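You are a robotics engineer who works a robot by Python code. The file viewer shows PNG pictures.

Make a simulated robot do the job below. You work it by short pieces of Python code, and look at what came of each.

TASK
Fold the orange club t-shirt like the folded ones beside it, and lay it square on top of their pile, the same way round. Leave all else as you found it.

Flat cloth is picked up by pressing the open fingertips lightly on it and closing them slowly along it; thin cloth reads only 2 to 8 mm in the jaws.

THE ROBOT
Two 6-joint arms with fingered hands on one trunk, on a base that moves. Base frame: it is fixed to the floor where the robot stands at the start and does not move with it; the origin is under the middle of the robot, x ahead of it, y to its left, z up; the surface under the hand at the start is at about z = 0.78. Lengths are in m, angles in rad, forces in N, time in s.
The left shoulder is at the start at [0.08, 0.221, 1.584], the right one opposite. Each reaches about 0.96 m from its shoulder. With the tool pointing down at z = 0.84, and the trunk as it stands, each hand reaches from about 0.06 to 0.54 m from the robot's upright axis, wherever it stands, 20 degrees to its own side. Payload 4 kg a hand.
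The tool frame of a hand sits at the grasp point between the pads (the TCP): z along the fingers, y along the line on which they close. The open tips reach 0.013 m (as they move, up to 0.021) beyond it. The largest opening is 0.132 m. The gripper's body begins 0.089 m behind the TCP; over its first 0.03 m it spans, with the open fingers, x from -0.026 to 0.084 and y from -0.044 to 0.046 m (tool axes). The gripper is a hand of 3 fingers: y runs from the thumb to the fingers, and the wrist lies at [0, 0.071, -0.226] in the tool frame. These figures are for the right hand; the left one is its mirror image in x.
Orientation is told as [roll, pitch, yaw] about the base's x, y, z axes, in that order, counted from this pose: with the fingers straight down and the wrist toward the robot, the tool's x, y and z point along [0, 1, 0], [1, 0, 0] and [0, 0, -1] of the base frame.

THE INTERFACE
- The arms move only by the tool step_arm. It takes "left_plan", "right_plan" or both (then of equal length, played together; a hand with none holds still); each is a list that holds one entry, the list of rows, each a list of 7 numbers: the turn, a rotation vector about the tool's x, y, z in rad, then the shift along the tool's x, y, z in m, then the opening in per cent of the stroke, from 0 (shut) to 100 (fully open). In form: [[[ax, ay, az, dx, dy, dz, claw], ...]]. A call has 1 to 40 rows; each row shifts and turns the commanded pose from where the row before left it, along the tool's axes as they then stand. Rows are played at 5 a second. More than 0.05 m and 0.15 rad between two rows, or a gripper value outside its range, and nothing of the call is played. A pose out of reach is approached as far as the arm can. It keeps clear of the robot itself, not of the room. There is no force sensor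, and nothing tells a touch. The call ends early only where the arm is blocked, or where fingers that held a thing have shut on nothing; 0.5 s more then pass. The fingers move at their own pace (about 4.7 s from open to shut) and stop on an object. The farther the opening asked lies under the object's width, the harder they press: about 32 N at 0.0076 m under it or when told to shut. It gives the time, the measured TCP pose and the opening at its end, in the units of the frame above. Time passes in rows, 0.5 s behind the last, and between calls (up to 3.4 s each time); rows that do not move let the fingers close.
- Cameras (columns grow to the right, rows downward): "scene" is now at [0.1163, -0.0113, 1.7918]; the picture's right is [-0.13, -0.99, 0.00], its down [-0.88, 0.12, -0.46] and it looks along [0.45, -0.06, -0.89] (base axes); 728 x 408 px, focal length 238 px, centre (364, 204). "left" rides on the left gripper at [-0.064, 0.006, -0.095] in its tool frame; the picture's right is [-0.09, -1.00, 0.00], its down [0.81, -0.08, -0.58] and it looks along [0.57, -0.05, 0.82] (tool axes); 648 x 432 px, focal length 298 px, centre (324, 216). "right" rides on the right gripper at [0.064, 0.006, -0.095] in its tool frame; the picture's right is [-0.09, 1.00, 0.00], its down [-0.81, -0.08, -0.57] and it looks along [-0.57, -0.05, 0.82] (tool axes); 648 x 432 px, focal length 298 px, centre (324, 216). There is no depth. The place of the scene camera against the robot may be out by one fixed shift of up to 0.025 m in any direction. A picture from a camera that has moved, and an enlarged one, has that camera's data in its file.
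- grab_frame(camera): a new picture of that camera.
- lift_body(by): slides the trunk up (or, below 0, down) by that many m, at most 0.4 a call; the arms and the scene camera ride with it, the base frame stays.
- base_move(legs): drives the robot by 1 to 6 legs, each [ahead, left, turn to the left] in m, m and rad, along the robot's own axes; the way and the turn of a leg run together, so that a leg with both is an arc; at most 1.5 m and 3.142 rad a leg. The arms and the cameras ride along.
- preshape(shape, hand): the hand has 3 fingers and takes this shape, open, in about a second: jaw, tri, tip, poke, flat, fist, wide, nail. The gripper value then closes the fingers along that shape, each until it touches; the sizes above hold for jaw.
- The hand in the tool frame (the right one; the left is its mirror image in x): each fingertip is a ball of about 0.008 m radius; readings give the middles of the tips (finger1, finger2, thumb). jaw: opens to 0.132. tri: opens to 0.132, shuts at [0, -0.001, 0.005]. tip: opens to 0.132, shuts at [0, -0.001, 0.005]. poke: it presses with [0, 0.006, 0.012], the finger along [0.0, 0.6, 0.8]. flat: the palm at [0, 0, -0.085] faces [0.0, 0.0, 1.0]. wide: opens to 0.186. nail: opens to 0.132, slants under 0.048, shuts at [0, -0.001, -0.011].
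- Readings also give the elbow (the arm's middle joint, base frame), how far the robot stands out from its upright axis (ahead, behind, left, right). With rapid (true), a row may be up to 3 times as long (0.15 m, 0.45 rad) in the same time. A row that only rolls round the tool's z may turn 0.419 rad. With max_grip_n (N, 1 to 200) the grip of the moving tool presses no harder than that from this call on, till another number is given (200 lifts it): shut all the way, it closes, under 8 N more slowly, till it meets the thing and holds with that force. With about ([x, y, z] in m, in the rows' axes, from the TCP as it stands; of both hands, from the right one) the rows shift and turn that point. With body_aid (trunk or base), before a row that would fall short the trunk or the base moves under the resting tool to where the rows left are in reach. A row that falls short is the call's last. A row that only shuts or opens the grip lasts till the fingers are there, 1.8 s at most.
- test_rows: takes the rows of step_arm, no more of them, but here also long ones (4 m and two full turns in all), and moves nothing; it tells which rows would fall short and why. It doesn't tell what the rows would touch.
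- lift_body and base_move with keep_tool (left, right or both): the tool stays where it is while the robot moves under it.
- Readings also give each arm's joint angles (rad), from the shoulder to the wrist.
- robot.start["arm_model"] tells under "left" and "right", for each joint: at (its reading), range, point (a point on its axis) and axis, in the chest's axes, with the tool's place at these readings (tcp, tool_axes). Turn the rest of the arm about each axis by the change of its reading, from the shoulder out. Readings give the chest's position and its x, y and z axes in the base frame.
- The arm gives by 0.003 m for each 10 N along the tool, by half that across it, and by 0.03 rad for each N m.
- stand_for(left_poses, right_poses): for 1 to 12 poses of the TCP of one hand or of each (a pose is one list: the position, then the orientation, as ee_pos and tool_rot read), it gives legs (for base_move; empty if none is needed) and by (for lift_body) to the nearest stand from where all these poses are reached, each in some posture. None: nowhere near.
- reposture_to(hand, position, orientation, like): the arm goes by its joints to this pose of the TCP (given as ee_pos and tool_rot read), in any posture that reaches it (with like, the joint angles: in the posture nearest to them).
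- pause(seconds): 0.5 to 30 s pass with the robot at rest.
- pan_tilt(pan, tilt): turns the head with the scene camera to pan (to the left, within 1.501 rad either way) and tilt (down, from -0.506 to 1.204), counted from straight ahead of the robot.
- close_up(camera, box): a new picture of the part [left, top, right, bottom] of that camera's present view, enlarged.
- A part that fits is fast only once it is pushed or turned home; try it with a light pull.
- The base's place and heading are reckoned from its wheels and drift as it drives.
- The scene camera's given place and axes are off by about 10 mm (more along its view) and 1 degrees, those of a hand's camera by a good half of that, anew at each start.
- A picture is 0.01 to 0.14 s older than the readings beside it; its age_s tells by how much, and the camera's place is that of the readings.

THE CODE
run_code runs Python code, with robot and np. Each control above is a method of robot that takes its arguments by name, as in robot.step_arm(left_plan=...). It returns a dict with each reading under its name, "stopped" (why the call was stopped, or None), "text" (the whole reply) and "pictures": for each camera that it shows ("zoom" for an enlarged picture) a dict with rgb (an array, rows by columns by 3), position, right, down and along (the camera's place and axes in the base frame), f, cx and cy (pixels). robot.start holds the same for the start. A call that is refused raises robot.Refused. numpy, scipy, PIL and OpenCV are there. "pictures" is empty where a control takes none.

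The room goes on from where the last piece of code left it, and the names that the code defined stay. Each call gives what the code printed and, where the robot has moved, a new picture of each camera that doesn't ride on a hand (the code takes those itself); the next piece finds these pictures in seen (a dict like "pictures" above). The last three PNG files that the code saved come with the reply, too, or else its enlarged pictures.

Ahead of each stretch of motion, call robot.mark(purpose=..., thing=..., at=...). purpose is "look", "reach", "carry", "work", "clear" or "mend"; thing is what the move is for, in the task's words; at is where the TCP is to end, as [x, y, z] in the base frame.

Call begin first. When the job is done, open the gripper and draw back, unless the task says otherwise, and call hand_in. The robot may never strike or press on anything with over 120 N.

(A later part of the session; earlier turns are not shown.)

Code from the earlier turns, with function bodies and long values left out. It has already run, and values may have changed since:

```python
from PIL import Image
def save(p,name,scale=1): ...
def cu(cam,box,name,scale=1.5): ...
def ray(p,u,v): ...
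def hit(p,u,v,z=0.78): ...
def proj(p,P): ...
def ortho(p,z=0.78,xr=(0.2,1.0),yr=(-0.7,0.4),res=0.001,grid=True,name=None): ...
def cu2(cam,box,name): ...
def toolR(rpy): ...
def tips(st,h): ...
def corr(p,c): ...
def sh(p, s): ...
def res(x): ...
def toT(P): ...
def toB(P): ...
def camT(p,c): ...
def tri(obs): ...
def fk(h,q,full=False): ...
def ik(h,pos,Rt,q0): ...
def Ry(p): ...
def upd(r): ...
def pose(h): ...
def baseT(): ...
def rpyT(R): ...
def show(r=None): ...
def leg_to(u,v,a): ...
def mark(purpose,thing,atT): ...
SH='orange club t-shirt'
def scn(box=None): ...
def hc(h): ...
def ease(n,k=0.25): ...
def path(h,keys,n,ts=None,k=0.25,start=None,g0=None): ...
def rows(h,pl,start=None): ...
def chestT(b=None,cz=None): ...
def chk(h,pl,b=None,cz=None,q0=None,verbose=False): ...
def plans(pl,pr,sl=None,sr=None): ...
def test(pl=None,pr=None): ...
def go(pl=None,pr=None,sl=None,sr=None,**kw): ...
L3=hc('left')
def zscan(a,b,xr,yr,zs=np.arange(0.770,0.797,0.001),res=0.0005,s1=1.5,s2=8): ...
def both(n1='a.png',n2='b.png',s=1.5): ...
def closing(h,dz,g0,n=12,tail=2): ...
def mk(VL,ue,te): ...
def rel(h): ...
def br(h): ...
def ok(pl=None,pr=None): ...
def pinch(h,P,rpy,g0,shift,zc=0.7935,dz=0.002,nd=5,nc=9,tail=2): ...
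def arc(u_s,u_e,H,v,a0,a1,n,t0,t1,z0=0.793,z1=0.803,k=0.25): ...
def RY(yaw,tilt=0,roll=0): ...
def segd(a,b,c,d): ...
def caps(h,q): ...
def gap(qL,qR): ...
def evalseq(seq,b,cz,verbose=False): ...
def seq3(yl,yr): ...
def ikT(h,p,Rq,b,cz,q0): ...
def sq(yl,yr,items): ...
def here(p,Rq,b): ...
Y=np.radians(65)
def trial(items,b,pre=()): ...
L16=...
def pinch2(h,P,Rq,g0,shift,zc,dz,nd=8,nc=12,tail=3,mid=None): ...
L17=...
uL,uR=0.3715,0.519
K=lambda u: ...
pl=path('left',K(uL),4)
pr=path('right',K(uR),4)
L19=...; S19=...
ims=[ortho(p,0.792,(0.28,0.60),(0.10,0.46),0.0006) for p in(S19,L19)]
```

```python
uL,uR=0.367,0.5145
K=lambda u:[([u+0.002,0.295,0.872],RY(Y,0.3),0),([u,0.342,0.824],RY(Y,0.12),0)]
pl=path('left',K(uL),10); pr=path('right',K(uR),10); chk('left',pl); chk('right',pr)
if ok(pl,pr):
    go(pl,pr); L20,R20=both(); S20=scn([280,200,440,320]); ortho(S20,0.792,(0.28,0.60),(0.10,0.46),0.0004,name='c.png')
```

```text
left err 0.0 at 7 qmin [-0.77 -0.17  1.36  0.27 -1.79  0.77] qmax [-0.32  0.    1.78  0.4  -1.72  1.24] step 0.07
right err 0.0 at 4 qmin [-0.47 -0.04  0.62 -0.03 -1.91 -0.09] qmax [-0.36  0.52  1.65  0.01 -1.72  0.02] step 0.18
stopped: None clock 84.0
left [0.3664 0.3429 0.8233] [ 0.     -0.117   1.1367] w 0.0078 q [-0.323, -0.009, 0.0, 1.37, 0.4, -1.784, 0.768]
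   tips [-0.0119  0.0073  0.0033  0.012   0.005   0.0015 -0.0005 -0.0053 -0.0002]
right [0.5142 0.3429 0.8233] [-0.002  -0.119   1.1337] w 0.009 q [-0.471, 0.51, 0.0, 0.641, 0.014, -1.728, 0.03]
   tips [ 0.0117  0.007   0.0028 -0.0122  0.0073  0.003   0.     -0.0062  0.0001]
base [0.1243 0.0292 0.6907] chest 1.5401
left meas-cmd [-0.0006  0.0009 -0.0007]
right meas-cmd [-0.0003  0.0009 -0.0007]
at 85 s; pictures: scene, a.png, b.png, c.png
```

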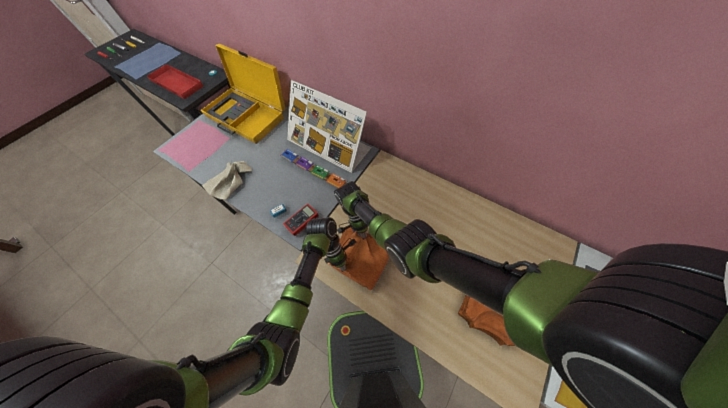

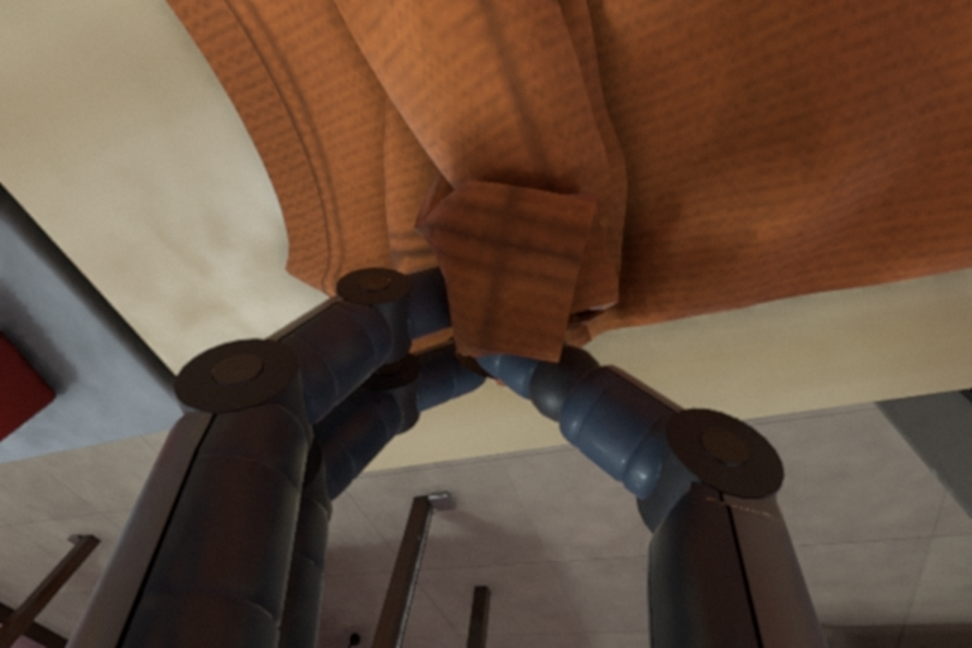

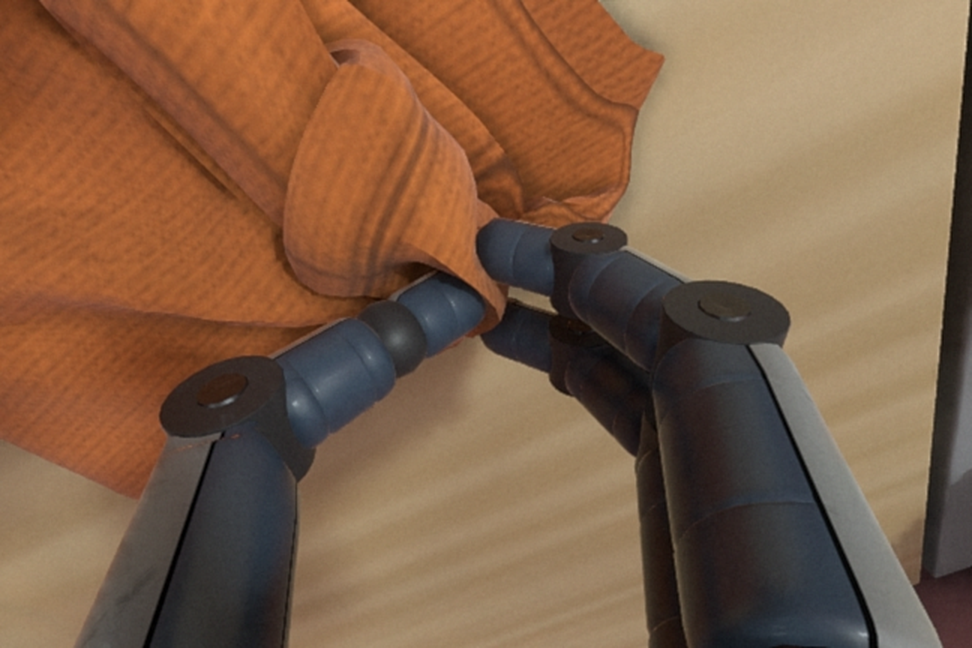

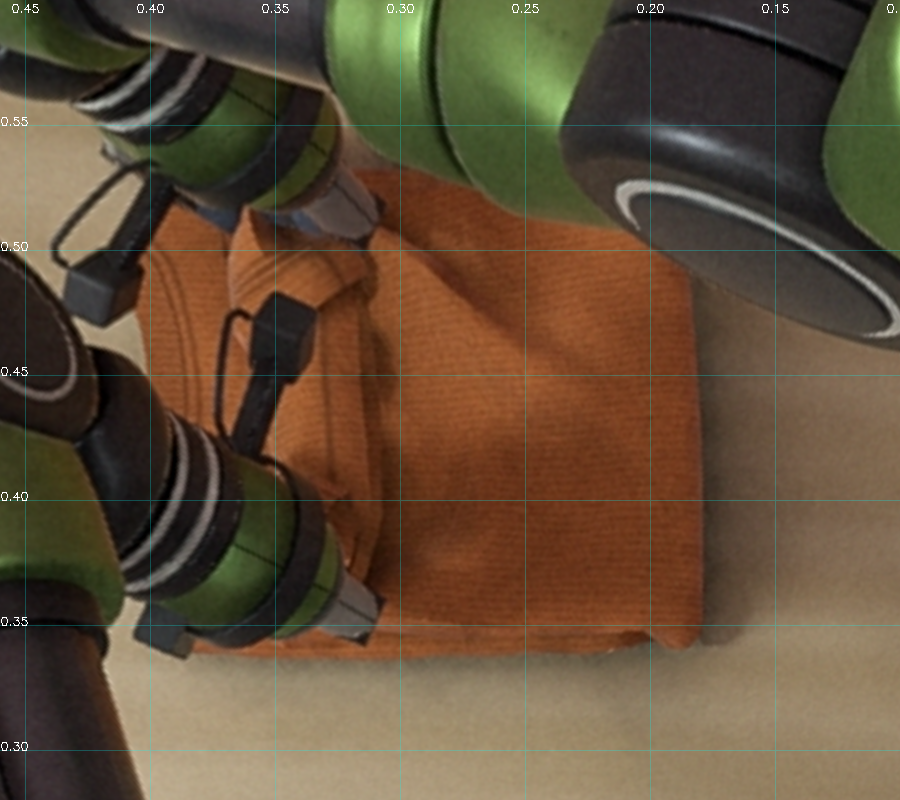

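```python
K=lambda u:[([u-0.002,0.337,0.817],RY(Y,0.1),0)]
pl=path('left',K(uL),3); pr=path('right',K(uR),3)
K=lambda u:[([u+0.002,0.352,0.820],RY(Y,0.12),25)]
pl+=path('left',K(uL),7,start=pl[-1][:2],g0=8); pr+=path('right',K(uR),7,start=pr[-1][:2],g0=8)
K=lambda u:[([u+0.006,0.385,0.832],RY(Y,0.3),25),([u+0.008,0.412,0.85],RY(Y,0.42),25),([u+0.008,0.415,0.875],RY(Y,0.45),25)]
pl+=path('left',K(uL),9,start=pl[-1][:2]); pr+=path('right',K(uR),9,start=pr[-1][:2])
QL=chk('left',pl); QR=chk('right',pr); print(min(gap(x,y) for x,y in zip(QL,QR)))
mark('clear',SH,pl[-1][0])
if ok(pl,pr):
    go(pl,pr); L21,R21=both(); S21=scn([280,200,440,320]); ortho(S21,0.792,(0.28,0.60),(0.10,0.46),0.0004,name='c.png')
```

```text
left err 0.0 at 0 qmin [-0.33 -0.09  1.34  0.17 -1.79  0.73] qmax [-0.28  0.02  1.63  0.41 -1.67  0.77] step 0.04
right err 0.0 at 1 qmin [-0.51  0.39  0.49  0.01 -1.72  0.02] qmax [-0.47  0.59  1.01  0.02 -1.58  0.07] step 0.09
0.02253472239121732
stopped: None clock 89.8
left [0.3762 0.4144 0.8753] [-0.002  -0.448   1.1287] w 0.0318 q [-0.293, -0.099, 0.0, 1.627, 0.168, -1.71, 0.738]
   tips [-0.0118  0.0242  0.0049  0.0122  0.0244  0.0061 -0.0003 -0.0259  0.004 ]
right [0.5218 0.4152 0.8755] [ 0.002  -0.447   1.1317] w 0.0321 q [-0.518, 0.38, 0.0, 1.019, 0.019, -1.649, 0.075]
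   tips [ 0.0116  0.024   0.0052 -0.0126  0.0251  0.0053  0.0001 -0.0259  0.0036]
base [0.1243 0.0292 0.6907] chest 1.5401
left meas-cmd [ 0.0012 -0.0006  0.0003]
right meas-cmd [-0.0007  0.0002  0.0005]
at 90 s; pictures: scene, a.png, b.png, c.png
```

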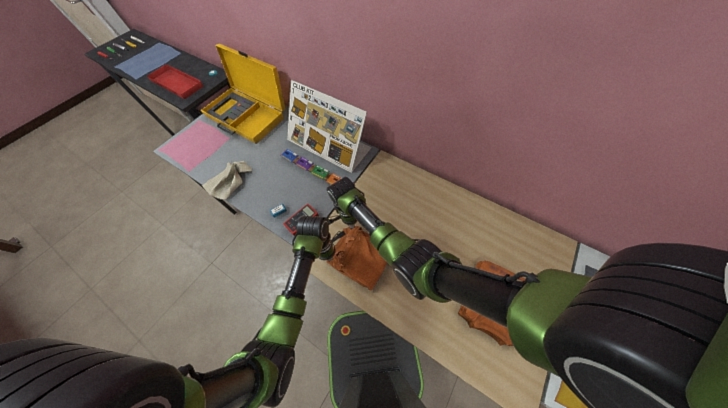

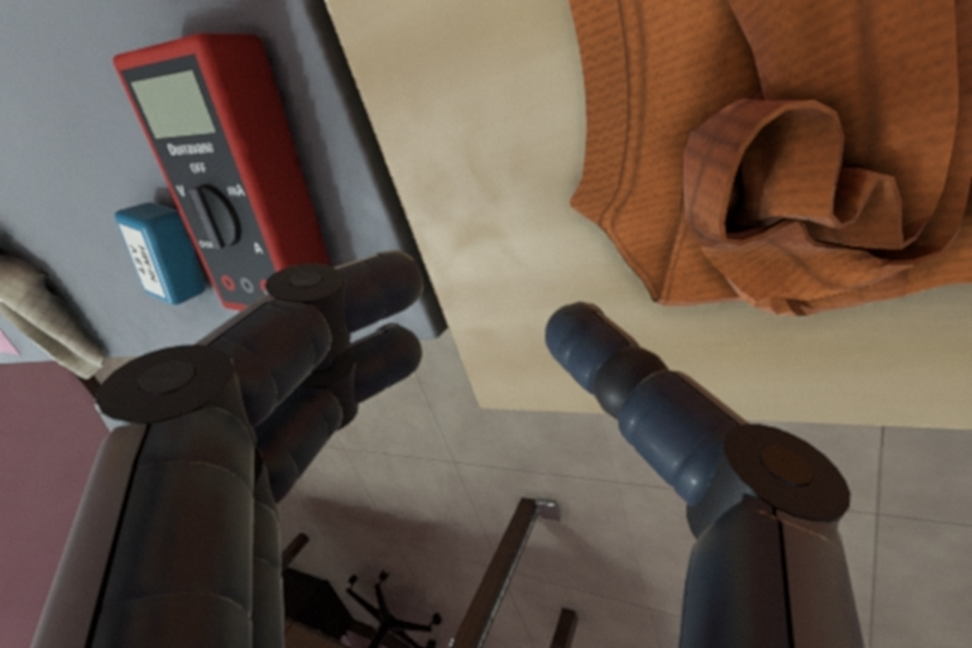

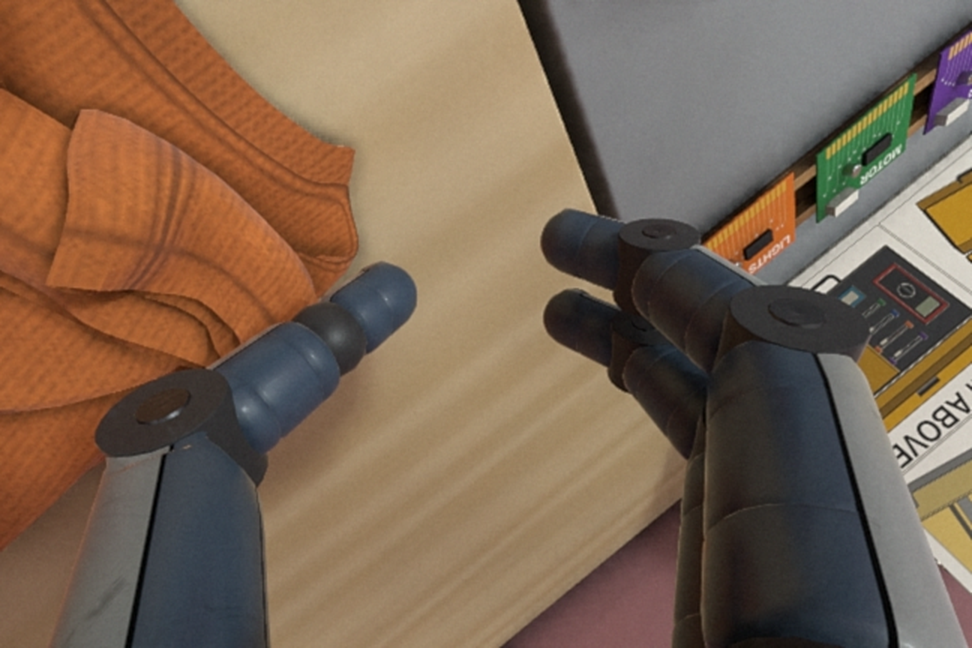

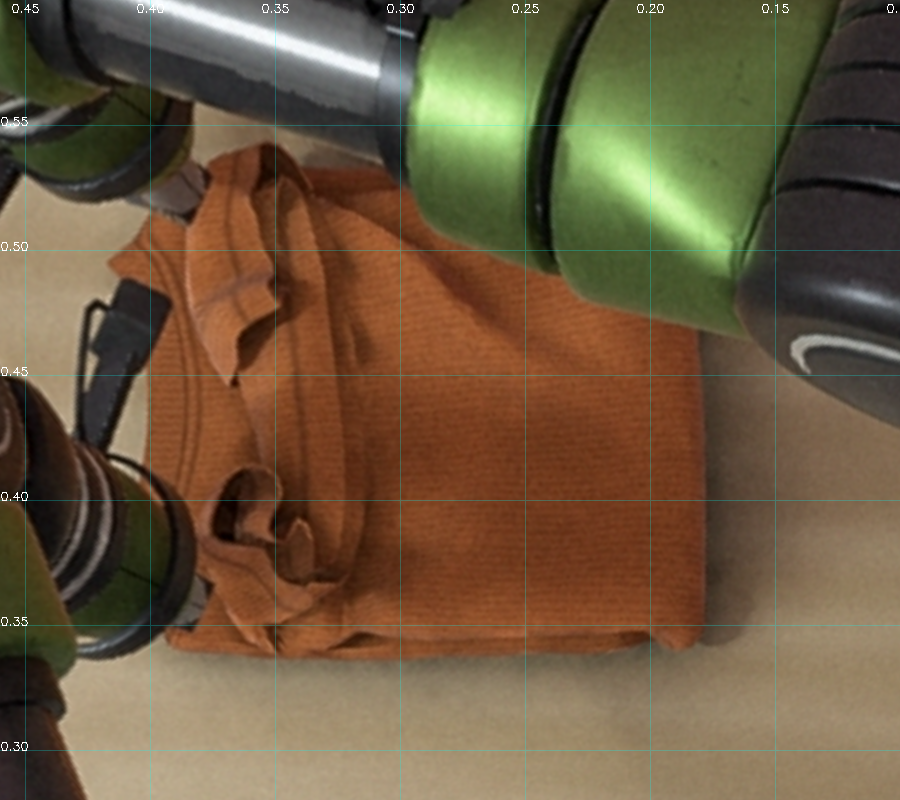

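```python
def cuT(cam,box,name):
    z=cu2(cam,box,name); return camT(sh(z,2),cam)
a=cuT('left',[400,0,648,220],'a.png'); b=cuT('right',[0,30,260,330],'b.png'); c=cuT('scene',[325,222,395,282],'c.png')
```

```text
at 90 s; pictures: a.png, b.png, c.png
```

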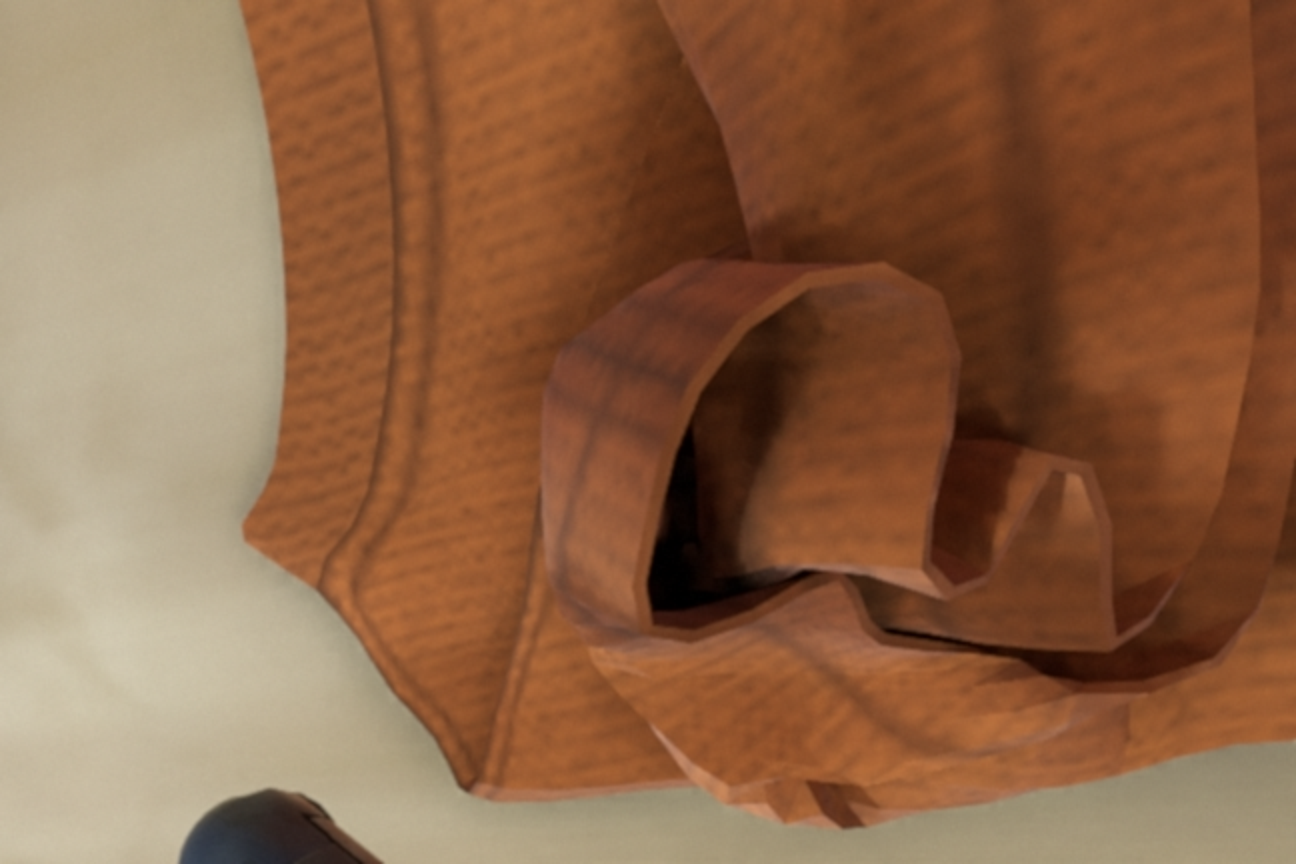

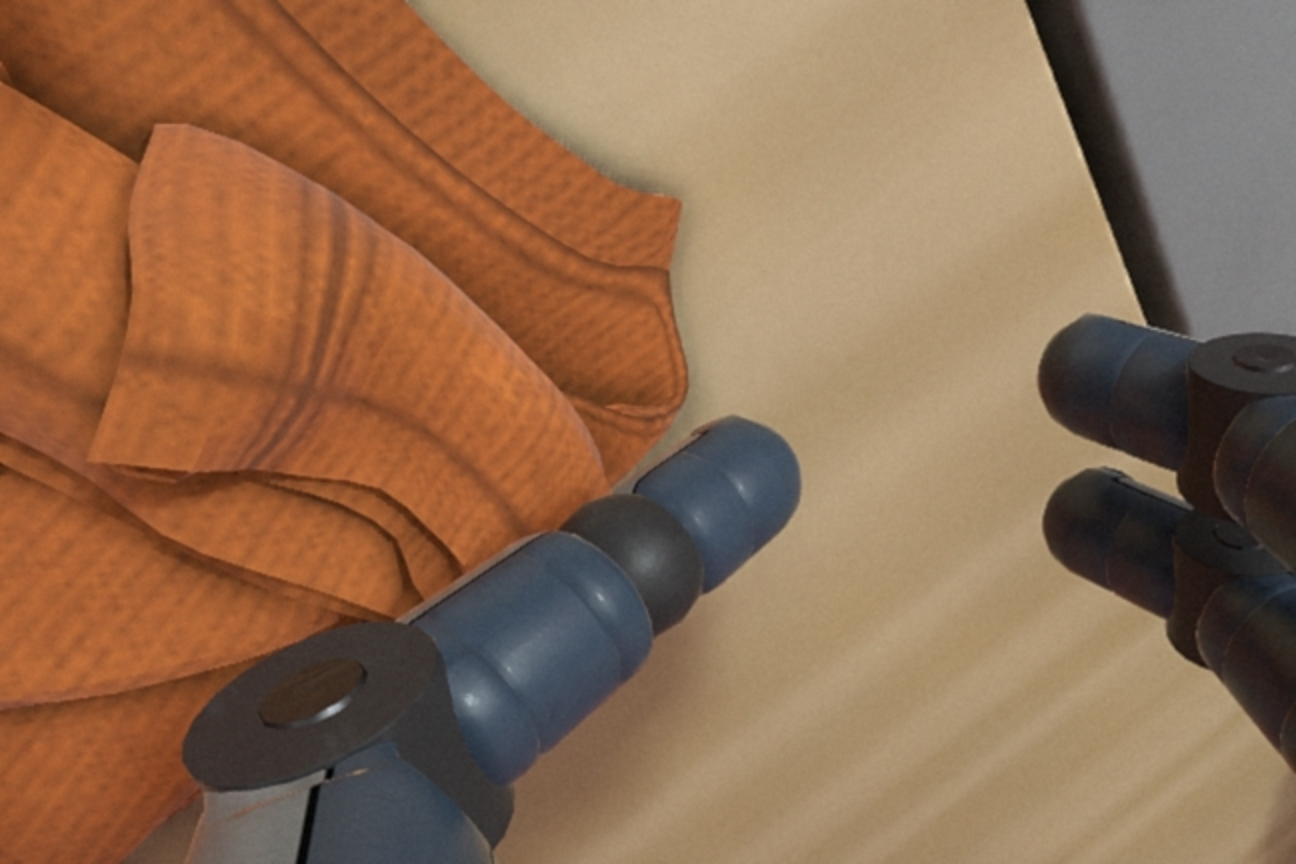

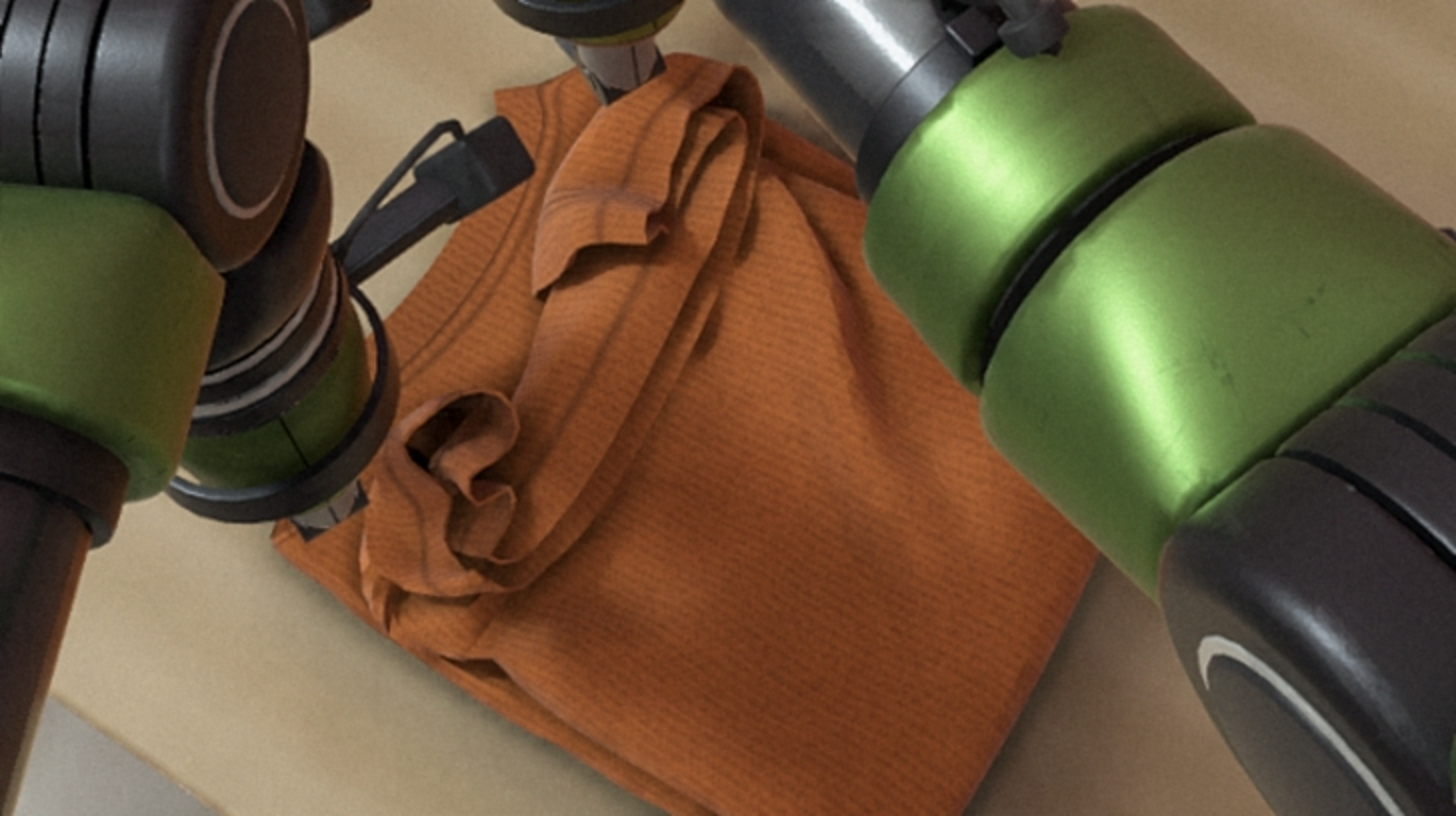

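```python
for n,o in dict(neckF=[(b,(680,200)),(c,(497,92))],shN=[(a,(475,795)),(c,(272,543))],p1=[(a,(945,595)),(c,(480,503))],p2=[(a,(1090,465)),(c,(512,488))],p3=[(a,(645,630)),(c,(405,448))],p4=[(a,(885,262)),(c,(497,392))],p5=[(a,(1112,648)),(c,(492,560))],
   r1=[(b,(90,460)),(c,(648,243))],r2=[(b,(155,125)),(c,(535,295))]).items():
    P,e=tri(o); print(n,P,np.round(e,0).tolist())
for z in (0.80,0.81,0.82,0.83): print(z,'hem inner',hit(a,1255,200,z),hit(c,640,385,z),' outer',hit(c,650,405,z))
print(zscan(S21,L20,(0.365,0.41),(0.22,0.29),zs=np.arange(0.785,0.83,0.002)),zscan(S21,R20,(0.47,0.50),(0.25,0.30),zs=np.arange(0.785,0.83,0.002)))
print(zscan(c,L21,(0.41,0.44),(0.315,0.35),zs=np.arange(0.785,0.84,0.002),res=0.0003))
```

```text
neckF [0.4971 0.4171 0.7866] [[-2.0, -2.0], [1.0, -1.0]]
shN [0.3416 0.3897 0.7902] [[-11.0, 4.0], [5.0, 2.0]]
p1 [0.3776 0.3359 0.8297] [[-0.0, 1.0], [0.0, -0.0]]
p2 [0.3869 0.3282 0.8331] [[-25.0, 22.0], [8.0, -2.0]]
p3 [0.3791 0.3616 0.8331] [[-11.0, 7.0], [4.0, 1.0]]
p4 [0.4071 0.344  0.8442] [[-40.0, 51.0], [13.0, -4.0]]
p5 [0.3674 0.3238 0.8248] [[-15.0, 10.0], [5.0, -1.0]]
r1 [0.4671 0.3366 0.8346] [[-1.0, -1.0], [0.0, -0.0]]
r2 [0.4443 0.3648 0.8009] [[-2.0, -4.0], [2.0, -1.0]]
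0.8 hem inner [0.4012 0.3089 0.8   ] [0.4374 0.3225 0.8   ]  outer [0.4338 0.3165 0.8   ]
0.81 hem inner [0.4027 0.3116 0.81  ] [0.4351 0.3203 0.81  ]  outer [0.4316 0.3144 0.81  ]
0.82 hem inner [0.4041 0.3144 0.82  ] [0.4329 0.3181 0.82  ]  outer [0.4294 0.3123 0.82  ]
0.83 hem inner [0.4056 0.3172 0.83  ] [0.4307 0.3159 0.83  ]  outer [0.4272 0.3101 0.83  ]
(np.float64(0.825), np.float32(0.06)) (np.float64(0.815), np.float32(0.48))
(np.float64(0.809), np.float32(0.02))
at 90 s; pictures: none, as the robot has not moved
```

```python
uL,uR=0.373,0.515
K=lambda u:[([u,0.33,0.872],RY(Y,0.35),0),([u,0.288,0.85],RY(Y,0.25),0),([u,0.288,0.820],RY(Y,0.2),0)]
pl=path('left',K(uL),11,ts=[2,3,4]); pr=path('right',K(uR),11,ts=[2,3,4])
K=lambda u:[([u,0.33,0.818],RY(Y,0.22),0),([u,0.40,0.817],RY(Y,0.42),0),([u,0.415,0.83],RY(Y,0.47),0),([u,0.418,0.87],RY(Y,0.47),0)]
pl+=path('left',K(uL),17,start=pl[-1][:2],ts=[2,5.3,6.2,7.5],k=0.12); pr+=path('right',K(uR),17,start=pr[-1][:2],ts=[2,5.3,6.2,7.5],k=0.12)
QL=chk('left',pl); QR=chk('right',pr); print(min(gap(x,y) for x,y in zip(QL,QR)))
mark('mend',SH,[uL,0.40,0.817])
if ok(pl,pr):
    go(pl,pr); L22,R22=both(); S22=scn([280,200,440,320]); ortho(S22,0.80,(0.28,0.60),(0.10,0.46),0.0004,name='c.png')
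```

```text
left err 0.0 at 11 qmin [-0.54 -0.12  1.4   0.15 -1.74  0.73] qmax [-0.29 -0.04  1.65  0.4  -1.56  1.  ] step 0.05
right err 0.0 at 3 qmin [-0.53  0.17  0.74 -0.01 -1.87 -0.03] qmax [-0.42  0.44  1.29  0.02 -1.45  0.09] step 0.08
0.018296371291332915
stopped: None clock 96.2
left [0.3724 0.4177 0.8702] [ 0.     -0.471   1.1357] w 0.0 q [-0.293, -0.113, 0.0, 1.621, 0.152, -1.676, 0.74]
   tips [-0.0115  0.0005  0.0034  0.0116  0.0011  0.0044  0.0003 -0.003   0.0002]
right [0.5152 0.4178 0.8692] [ 0.002  -0.468   1.1407] w 0.0 q [-0.532, 0.37, 0.0, 1.014, 0.019, -1.611, 0.08]
   tips [ 0.0119  0.0019  0.0042 -0.0124  0.0023  0.0035  0.     -0.0027  0.0001]
base [0.1243 0.0292 0.6907] chest 1.5401
left meas-cmd [-0.0006 -0.0003  0.0002]
right meas-cmd [ 0.0002 -0.0002 -0.0008]
at 96 s; pictures: scene, a.png, b.png, c.png
```

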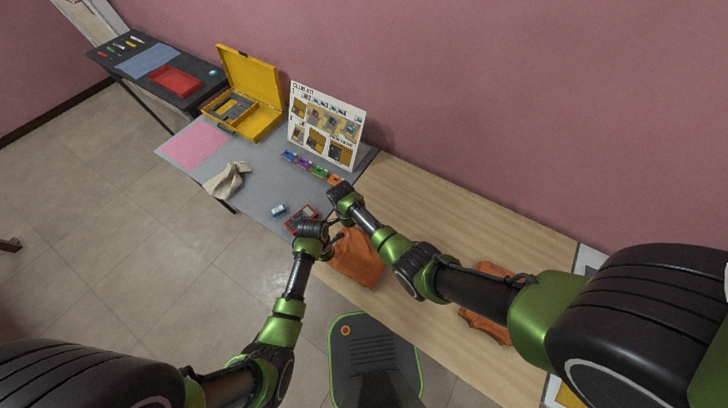

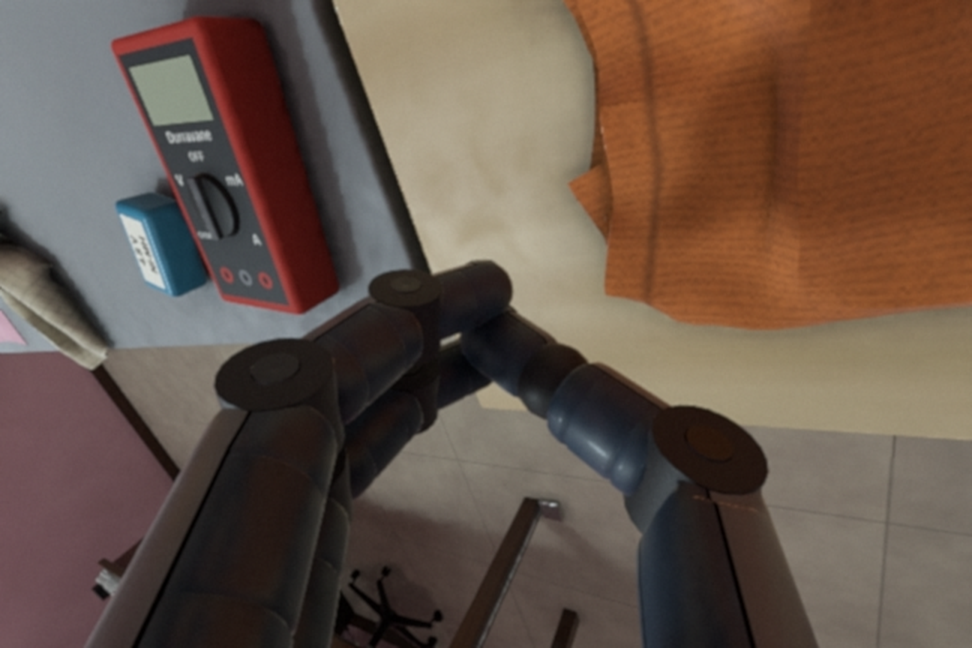

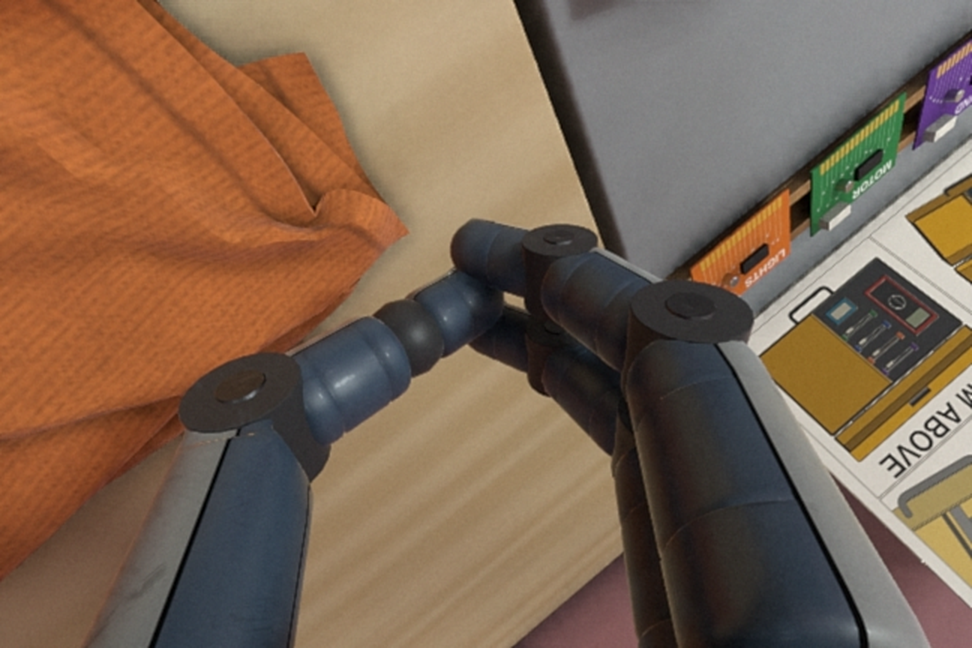

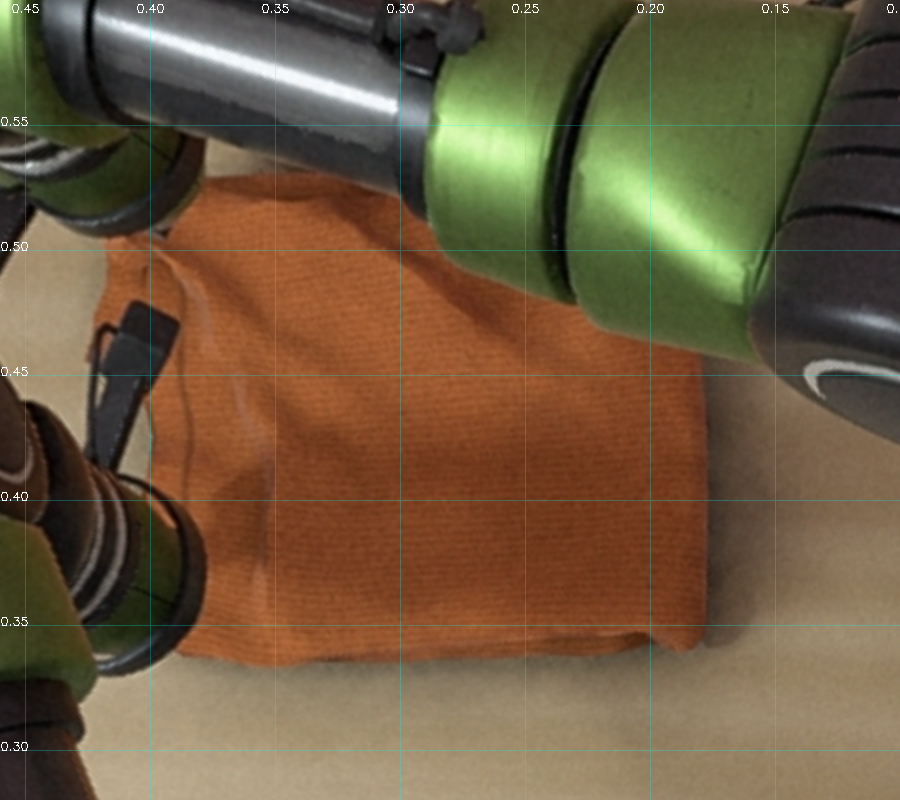

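```python
def toolpt(p,uv,x,posR):
    pos,Rr=posR; o=Rr.T@(p['position']-pos); d=Rr.T@ray(p,uv[0]/1.5,uv[1]/1.5); return o+d*(x-o[0])/d[0]
def tp_from(p,h='left'):
    # tool pose from camera pose, using the present relation
    c=hc(h); pos,Rr=pose(h); M=lambda q:np.array([q['right'],q['down'],q['along']]).T
    Rrel=M(c).T@Rr; trel=M(c).T@(pos-c['position']); return p['position']+M(p)@trel, M(p)@Rrel
for p,pts_ in((L3,[((612,337),0),((665,378),0),((822,480),-0.012),((265,283),-0.022),((125,385),-0.024)]),(L16,[((600,337),0),((652,378),0),((812,475),-0.012)]),(L17,[((560,385),0),((725,445),-0.012)])):
    pr_=tp_from(p); print([toolpt(p,uv,x,pr_).round(3).tolist() for uv,x in pts_])
```

```text
[[0.0, -0.035, 0.007], [0.0, -0.044, -0.009], [-0.012, -0.055, -0.047], [-0.022, 0.047, -0.014], [-0.024, 0.052, -0.047]]
[[0.0, -0.031, 0.006], [0.0, -0.041, -0.009], [-0.012, -0.053, -0.046]]
[[0.0, -0.017, -0.014], [-0.012, -0.041, -0.04]]
at 96 s; pictures: none, as the robot has not moved
```

```python
TI=0.55; yh=np.array([np.cos(Y),np.sin(Y),0])
FL=np.array([0.368,0.208,0]); FR=np.array([0.515,0.208,0])
def pre(F,z): p=F-0.0265*yh; p[2]=z; return p
pl=path('left',[(pre(FL,0.862)+[0,0.06,0],RY(Y,0.52),30),(pre(FL,0.842),RY(Y,TI),30)],13); pr=path('right',[(pre(FR,0.862)+[0,0.06,0],RY(Y,0.52),30),(pre(FR,0.842),RY(Y,TI),30)],13)
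QL=chk('left',pl); QR=chk('right',pr); print(min(gap(x,y) for x,y in zip(QL,QR)))
mark('reach',SH,pre(FL,0.805))
if ok(pl+[(pre(FL,0.80),RY(Y,TI),30)],pr+[(pre(FR,0.80),RY(Y,TI),30)]):
    go(pl,pr); L23,R23=both(); S23=scn([280,200,440,320])
    Image.fromarray(np.hstack([ortho(p,0.795,(0.28,0.60),(0.10,0.46),0.0007) for p in(S23,L23,R23)])).save('c.png')
```

```text
left err 0.0 at 0 qmin [-1.08 -0.22  1.57  0.15 -1.68  0.75] qmax [-0.31 -0.11  1.71  0.17 -1.43  1.5 ] step 0.08
right err 0.0 at 3 qmin [-0.53 -0.27  1.03 -0.02 -1.69 -0.17] qmax [-0.28  0.36  1.67  0.02 -1.55  0.07] step 0.1
0.019595018745227642
stopped: None clock 100.5
left [0.3575 0.1842 0.8416] [ 0.002  -0.555   1.1407] w 0.0396 q [-1.087, -0.155, 0.0, 1.564, 0.145, -1.415, 1.515]
   tips [-0.0122  0.028   0.0048  0.0122  0.028   0.0059  0.0005 -0.0292  0.0045]
right [0.5028 0.1836 0.8415] [ 0.003  -0.555   1.1287] w 0.0402 q [-0.283, -0.271, 0.0, 1.665, -0.021, -1.534, -0.154]
   tips [ 0.0114  0.0278  0.0049 -0.0116  0.0277  0.0061  0.0003 -0.029   0.0036]
base [0.1243 0.0292 0.6907] chest 1.5401
left meas-cmd [ 0.0007  0.0003 -0.0004]
right meas-cmd [-0.001  -0.0003 -0.0005]
at 100 s; pictures: scene, a.png, b.png, c.png
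```

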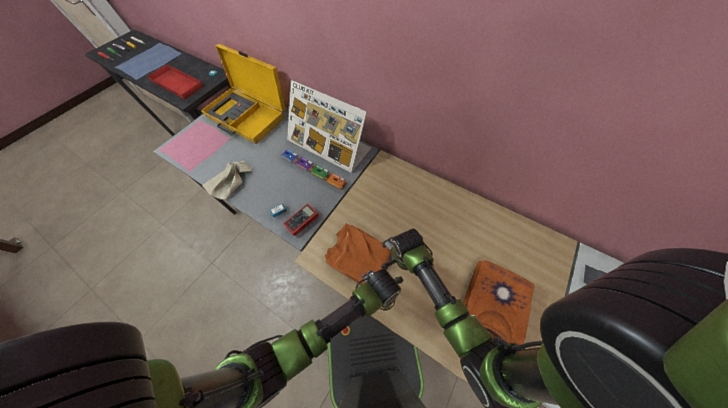

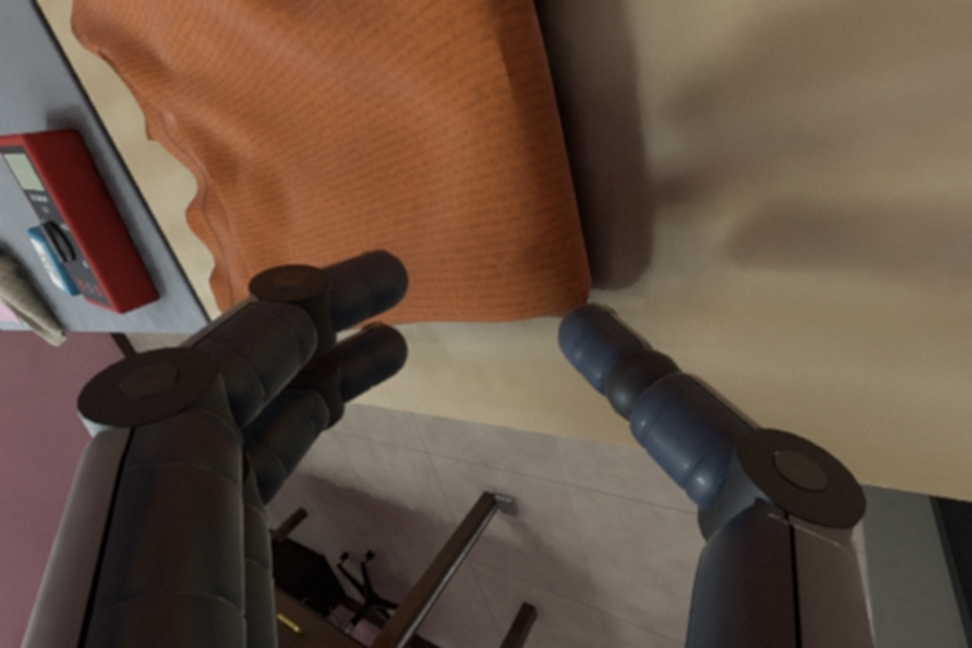

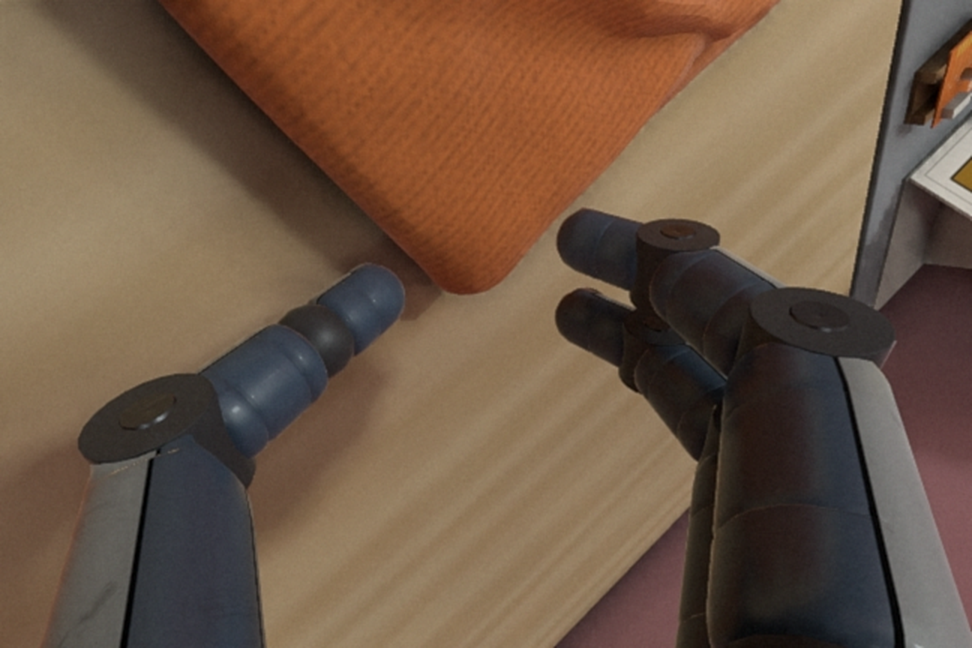

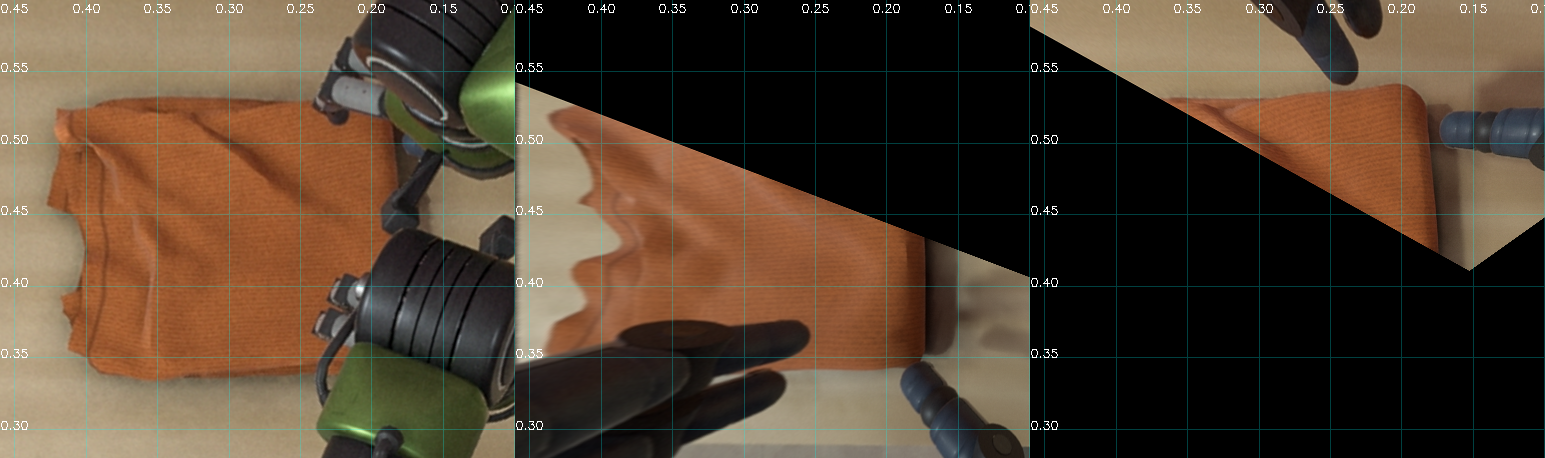

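```python
FL=np.array([0.371,0.202,0]); FR=np.array([0.518,0.209,0])
def scoop(h,F):
    Rq=RY(Y,TI); pl=path(h,[(pre(F,0.8065),Rq,30)],5); pl.append(pl[-1]); n=11
    for i in range(n+3):
        t=min(1,(i+1)/n); s=min(1,max(0,i/(n-1.5)))
        p=F-(0.0265-0.0155*s)*yh; p[2]=0.8065-0.0085*s; pl.append((p,Rq,30*(1-t)))
    return pl
pl,pr=scoop('left',FL),scoop('right',FR)
QL=chk('left',pl); QR=chk('right',pr); print(min(gap(x,y) for x,y in zip(QL,QR)))
mark('reach',SH,pl[-1][0])
if ok(pl,pr):
    go(pl,pr); L24,R24=both(); z=cu('scene',[300,205,440,310],'c.png')
```

```text
left err 0.0 at 0 qmin [-1.09 -0.15  1.38  0.15 -1.41  1.44] qmax [-1.04 -0.1   1.55  0.15 -1.3   1.51] step 0.04
right err 0.0 at 0 qmin [-0.28 -0.26  1.45 -0.03 -1.53 -0.17] qmax [-0.27 -0.18  1.65 -0.02 -1.43 -0.16] step 0.03
0.01973308112299762
stopped: None clock 105.5
left [0.3663 0.1916 0.7977] [ 0.004  -0.552   1.1307] w 0.003 q [-1.052, -0.101, 0.0, 1.377, 0.152, -1.292, 1.45]
   tips [-0.0121  0.0011  0.0004  0.0121  0.0022  0.0012 -0.0003  0.0023 -0.0031]
right [0.5134 0.1985 0.7986] [-0.005  -0.548   1.1317] w 0.006 q [-0.286, -0.182, 0.0, 1.457, -0.026, -1.421, -0.145]
   tips [ 0.0122  0.0078  0.0025 -0.0122  0.0019  0.0009  0.0001 -0.0019 -0.002 ]
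base [0.1243 0.0292 0.6907] chest 1.5401
left meas-cmd [-0.     -0.0004 -0.0003]
right meas-cmd [ 0.0001 -0.0005  0.0006]
at 106 s; pictures: scene, a.png, b.png, c.png
```

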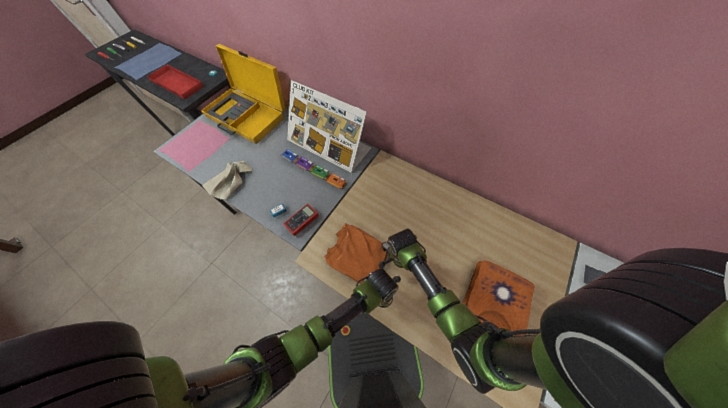

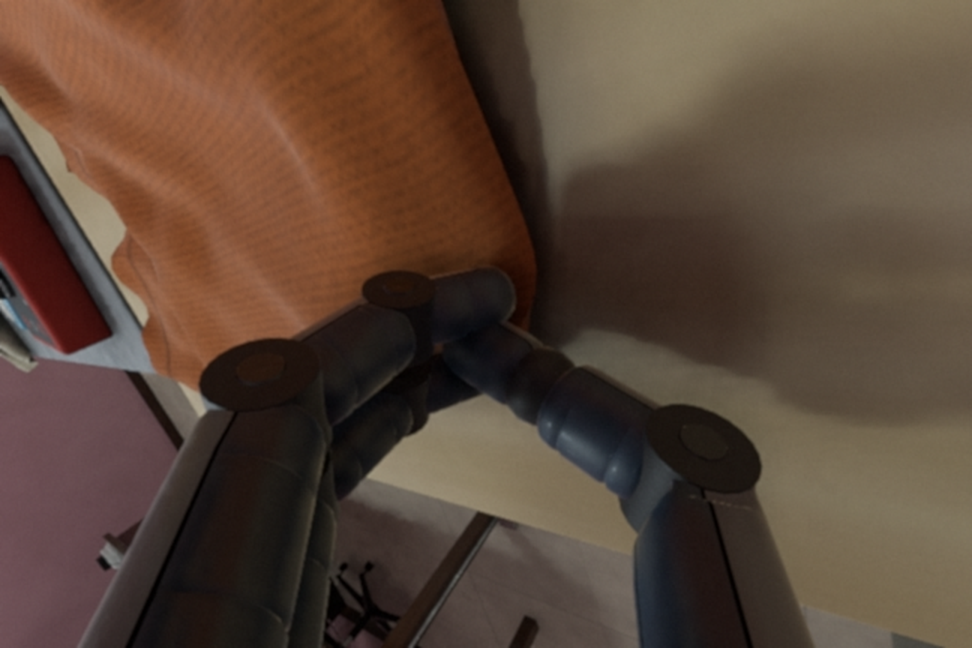

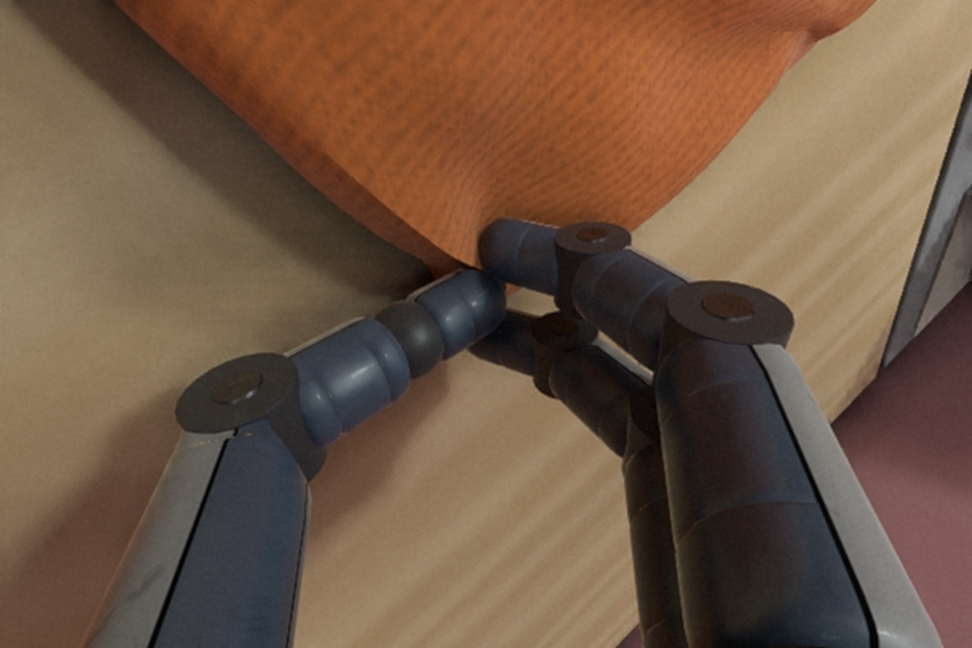

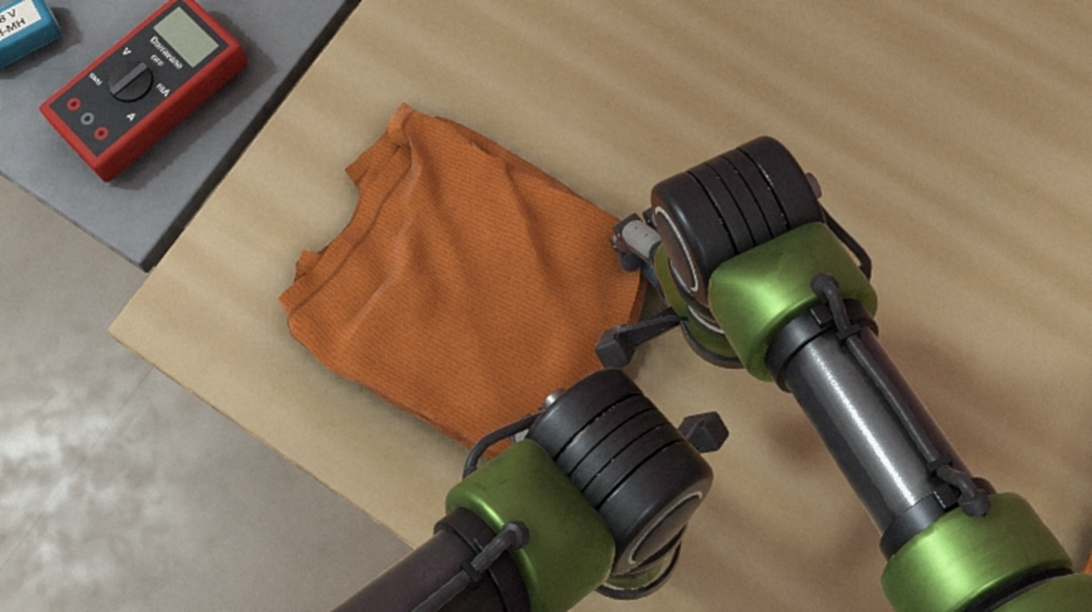

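```python
TI=0.2
pl=path('left',[([0.365,0.190,0.812],RY(Y,0.5),31),([0.368,0.198,0.832],RY(Y,0.25),31)],9,ts=[1,2]); pr=path('right',[([0.512,0.197,0.812],RY(Y,0.5),31),([0.515,0.205,0.832],RY(Y,0.25),31)],9,ts=[1,2])
hold=lambda h,g,n:[(pose(h)[0],pose(h)[1],g)]*n
pl=hold('left',31,2)+pl; pr=hold('right',31,2)+pr
QL=chk('left',pl); QR=chk('right',pr); print(min(gap(x,y) for x,y in zip(QL,QR)))
mark('mend',SH,pl[-1][0])
if ok(pl,pr):
    go(pl,pr); L25,R25=both(); S25=scn([280,200,440,320])
    Image.fromarray(np.hstack([ortho(p,0.795,(0.28,0.60),(0.10,0.46),0.0007) for p in(S25,L25,R25)])).save('c.png')
```

```text
left err 0.0 at 3 qmin [-1.05 -0.12  1.38  0.15 -1.56  1.22] qmax [-0.81 -0.1   1.51  0.43 -1.3   1.44] step 0.06
right err 0.0 at 10 qmin [-0.32 -0.18  1.42 -0.06 -1.85 -0.15] qmax [-0.28 -0.01  1.5  -0.03 -1.43 -0.13] step 0.09
0.02246023905353884
stopped: None clock 109.2
left [0.3679 0.1986 0.8322] [-0.005  -0.244   1.1337] w 0.0411 q [-0.812, -0.108, 0.0, 1.511, 0.429, -1.552, 1.21]
   tips [-0.0118  0.0292  0.0054  0.0121  0.0283  0.0051  0.0003 -0.0296  0.0037]
right [0.5147 0.2055 0.832 ] [-0.003  -0.253   1.1387] w 0.0411 q [-0.323, -0.023, 0.0, 1.422, -0.058, -1.84, -0.126]
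   tips [ 0.0121  0.0285  0.0045 -0.0116  0.0277  0.0057  0.0005 -0.0298  0.0035]
base [0.1243 0.0292 0.6907] chest 1.5401
left meas-cmd [-0.0001  0.0006  0.0002]
right meas-cmd [-0.0003  0.0005  0.    ]
at 109 s; pictures: scene, a.png, b.png, c.png
```

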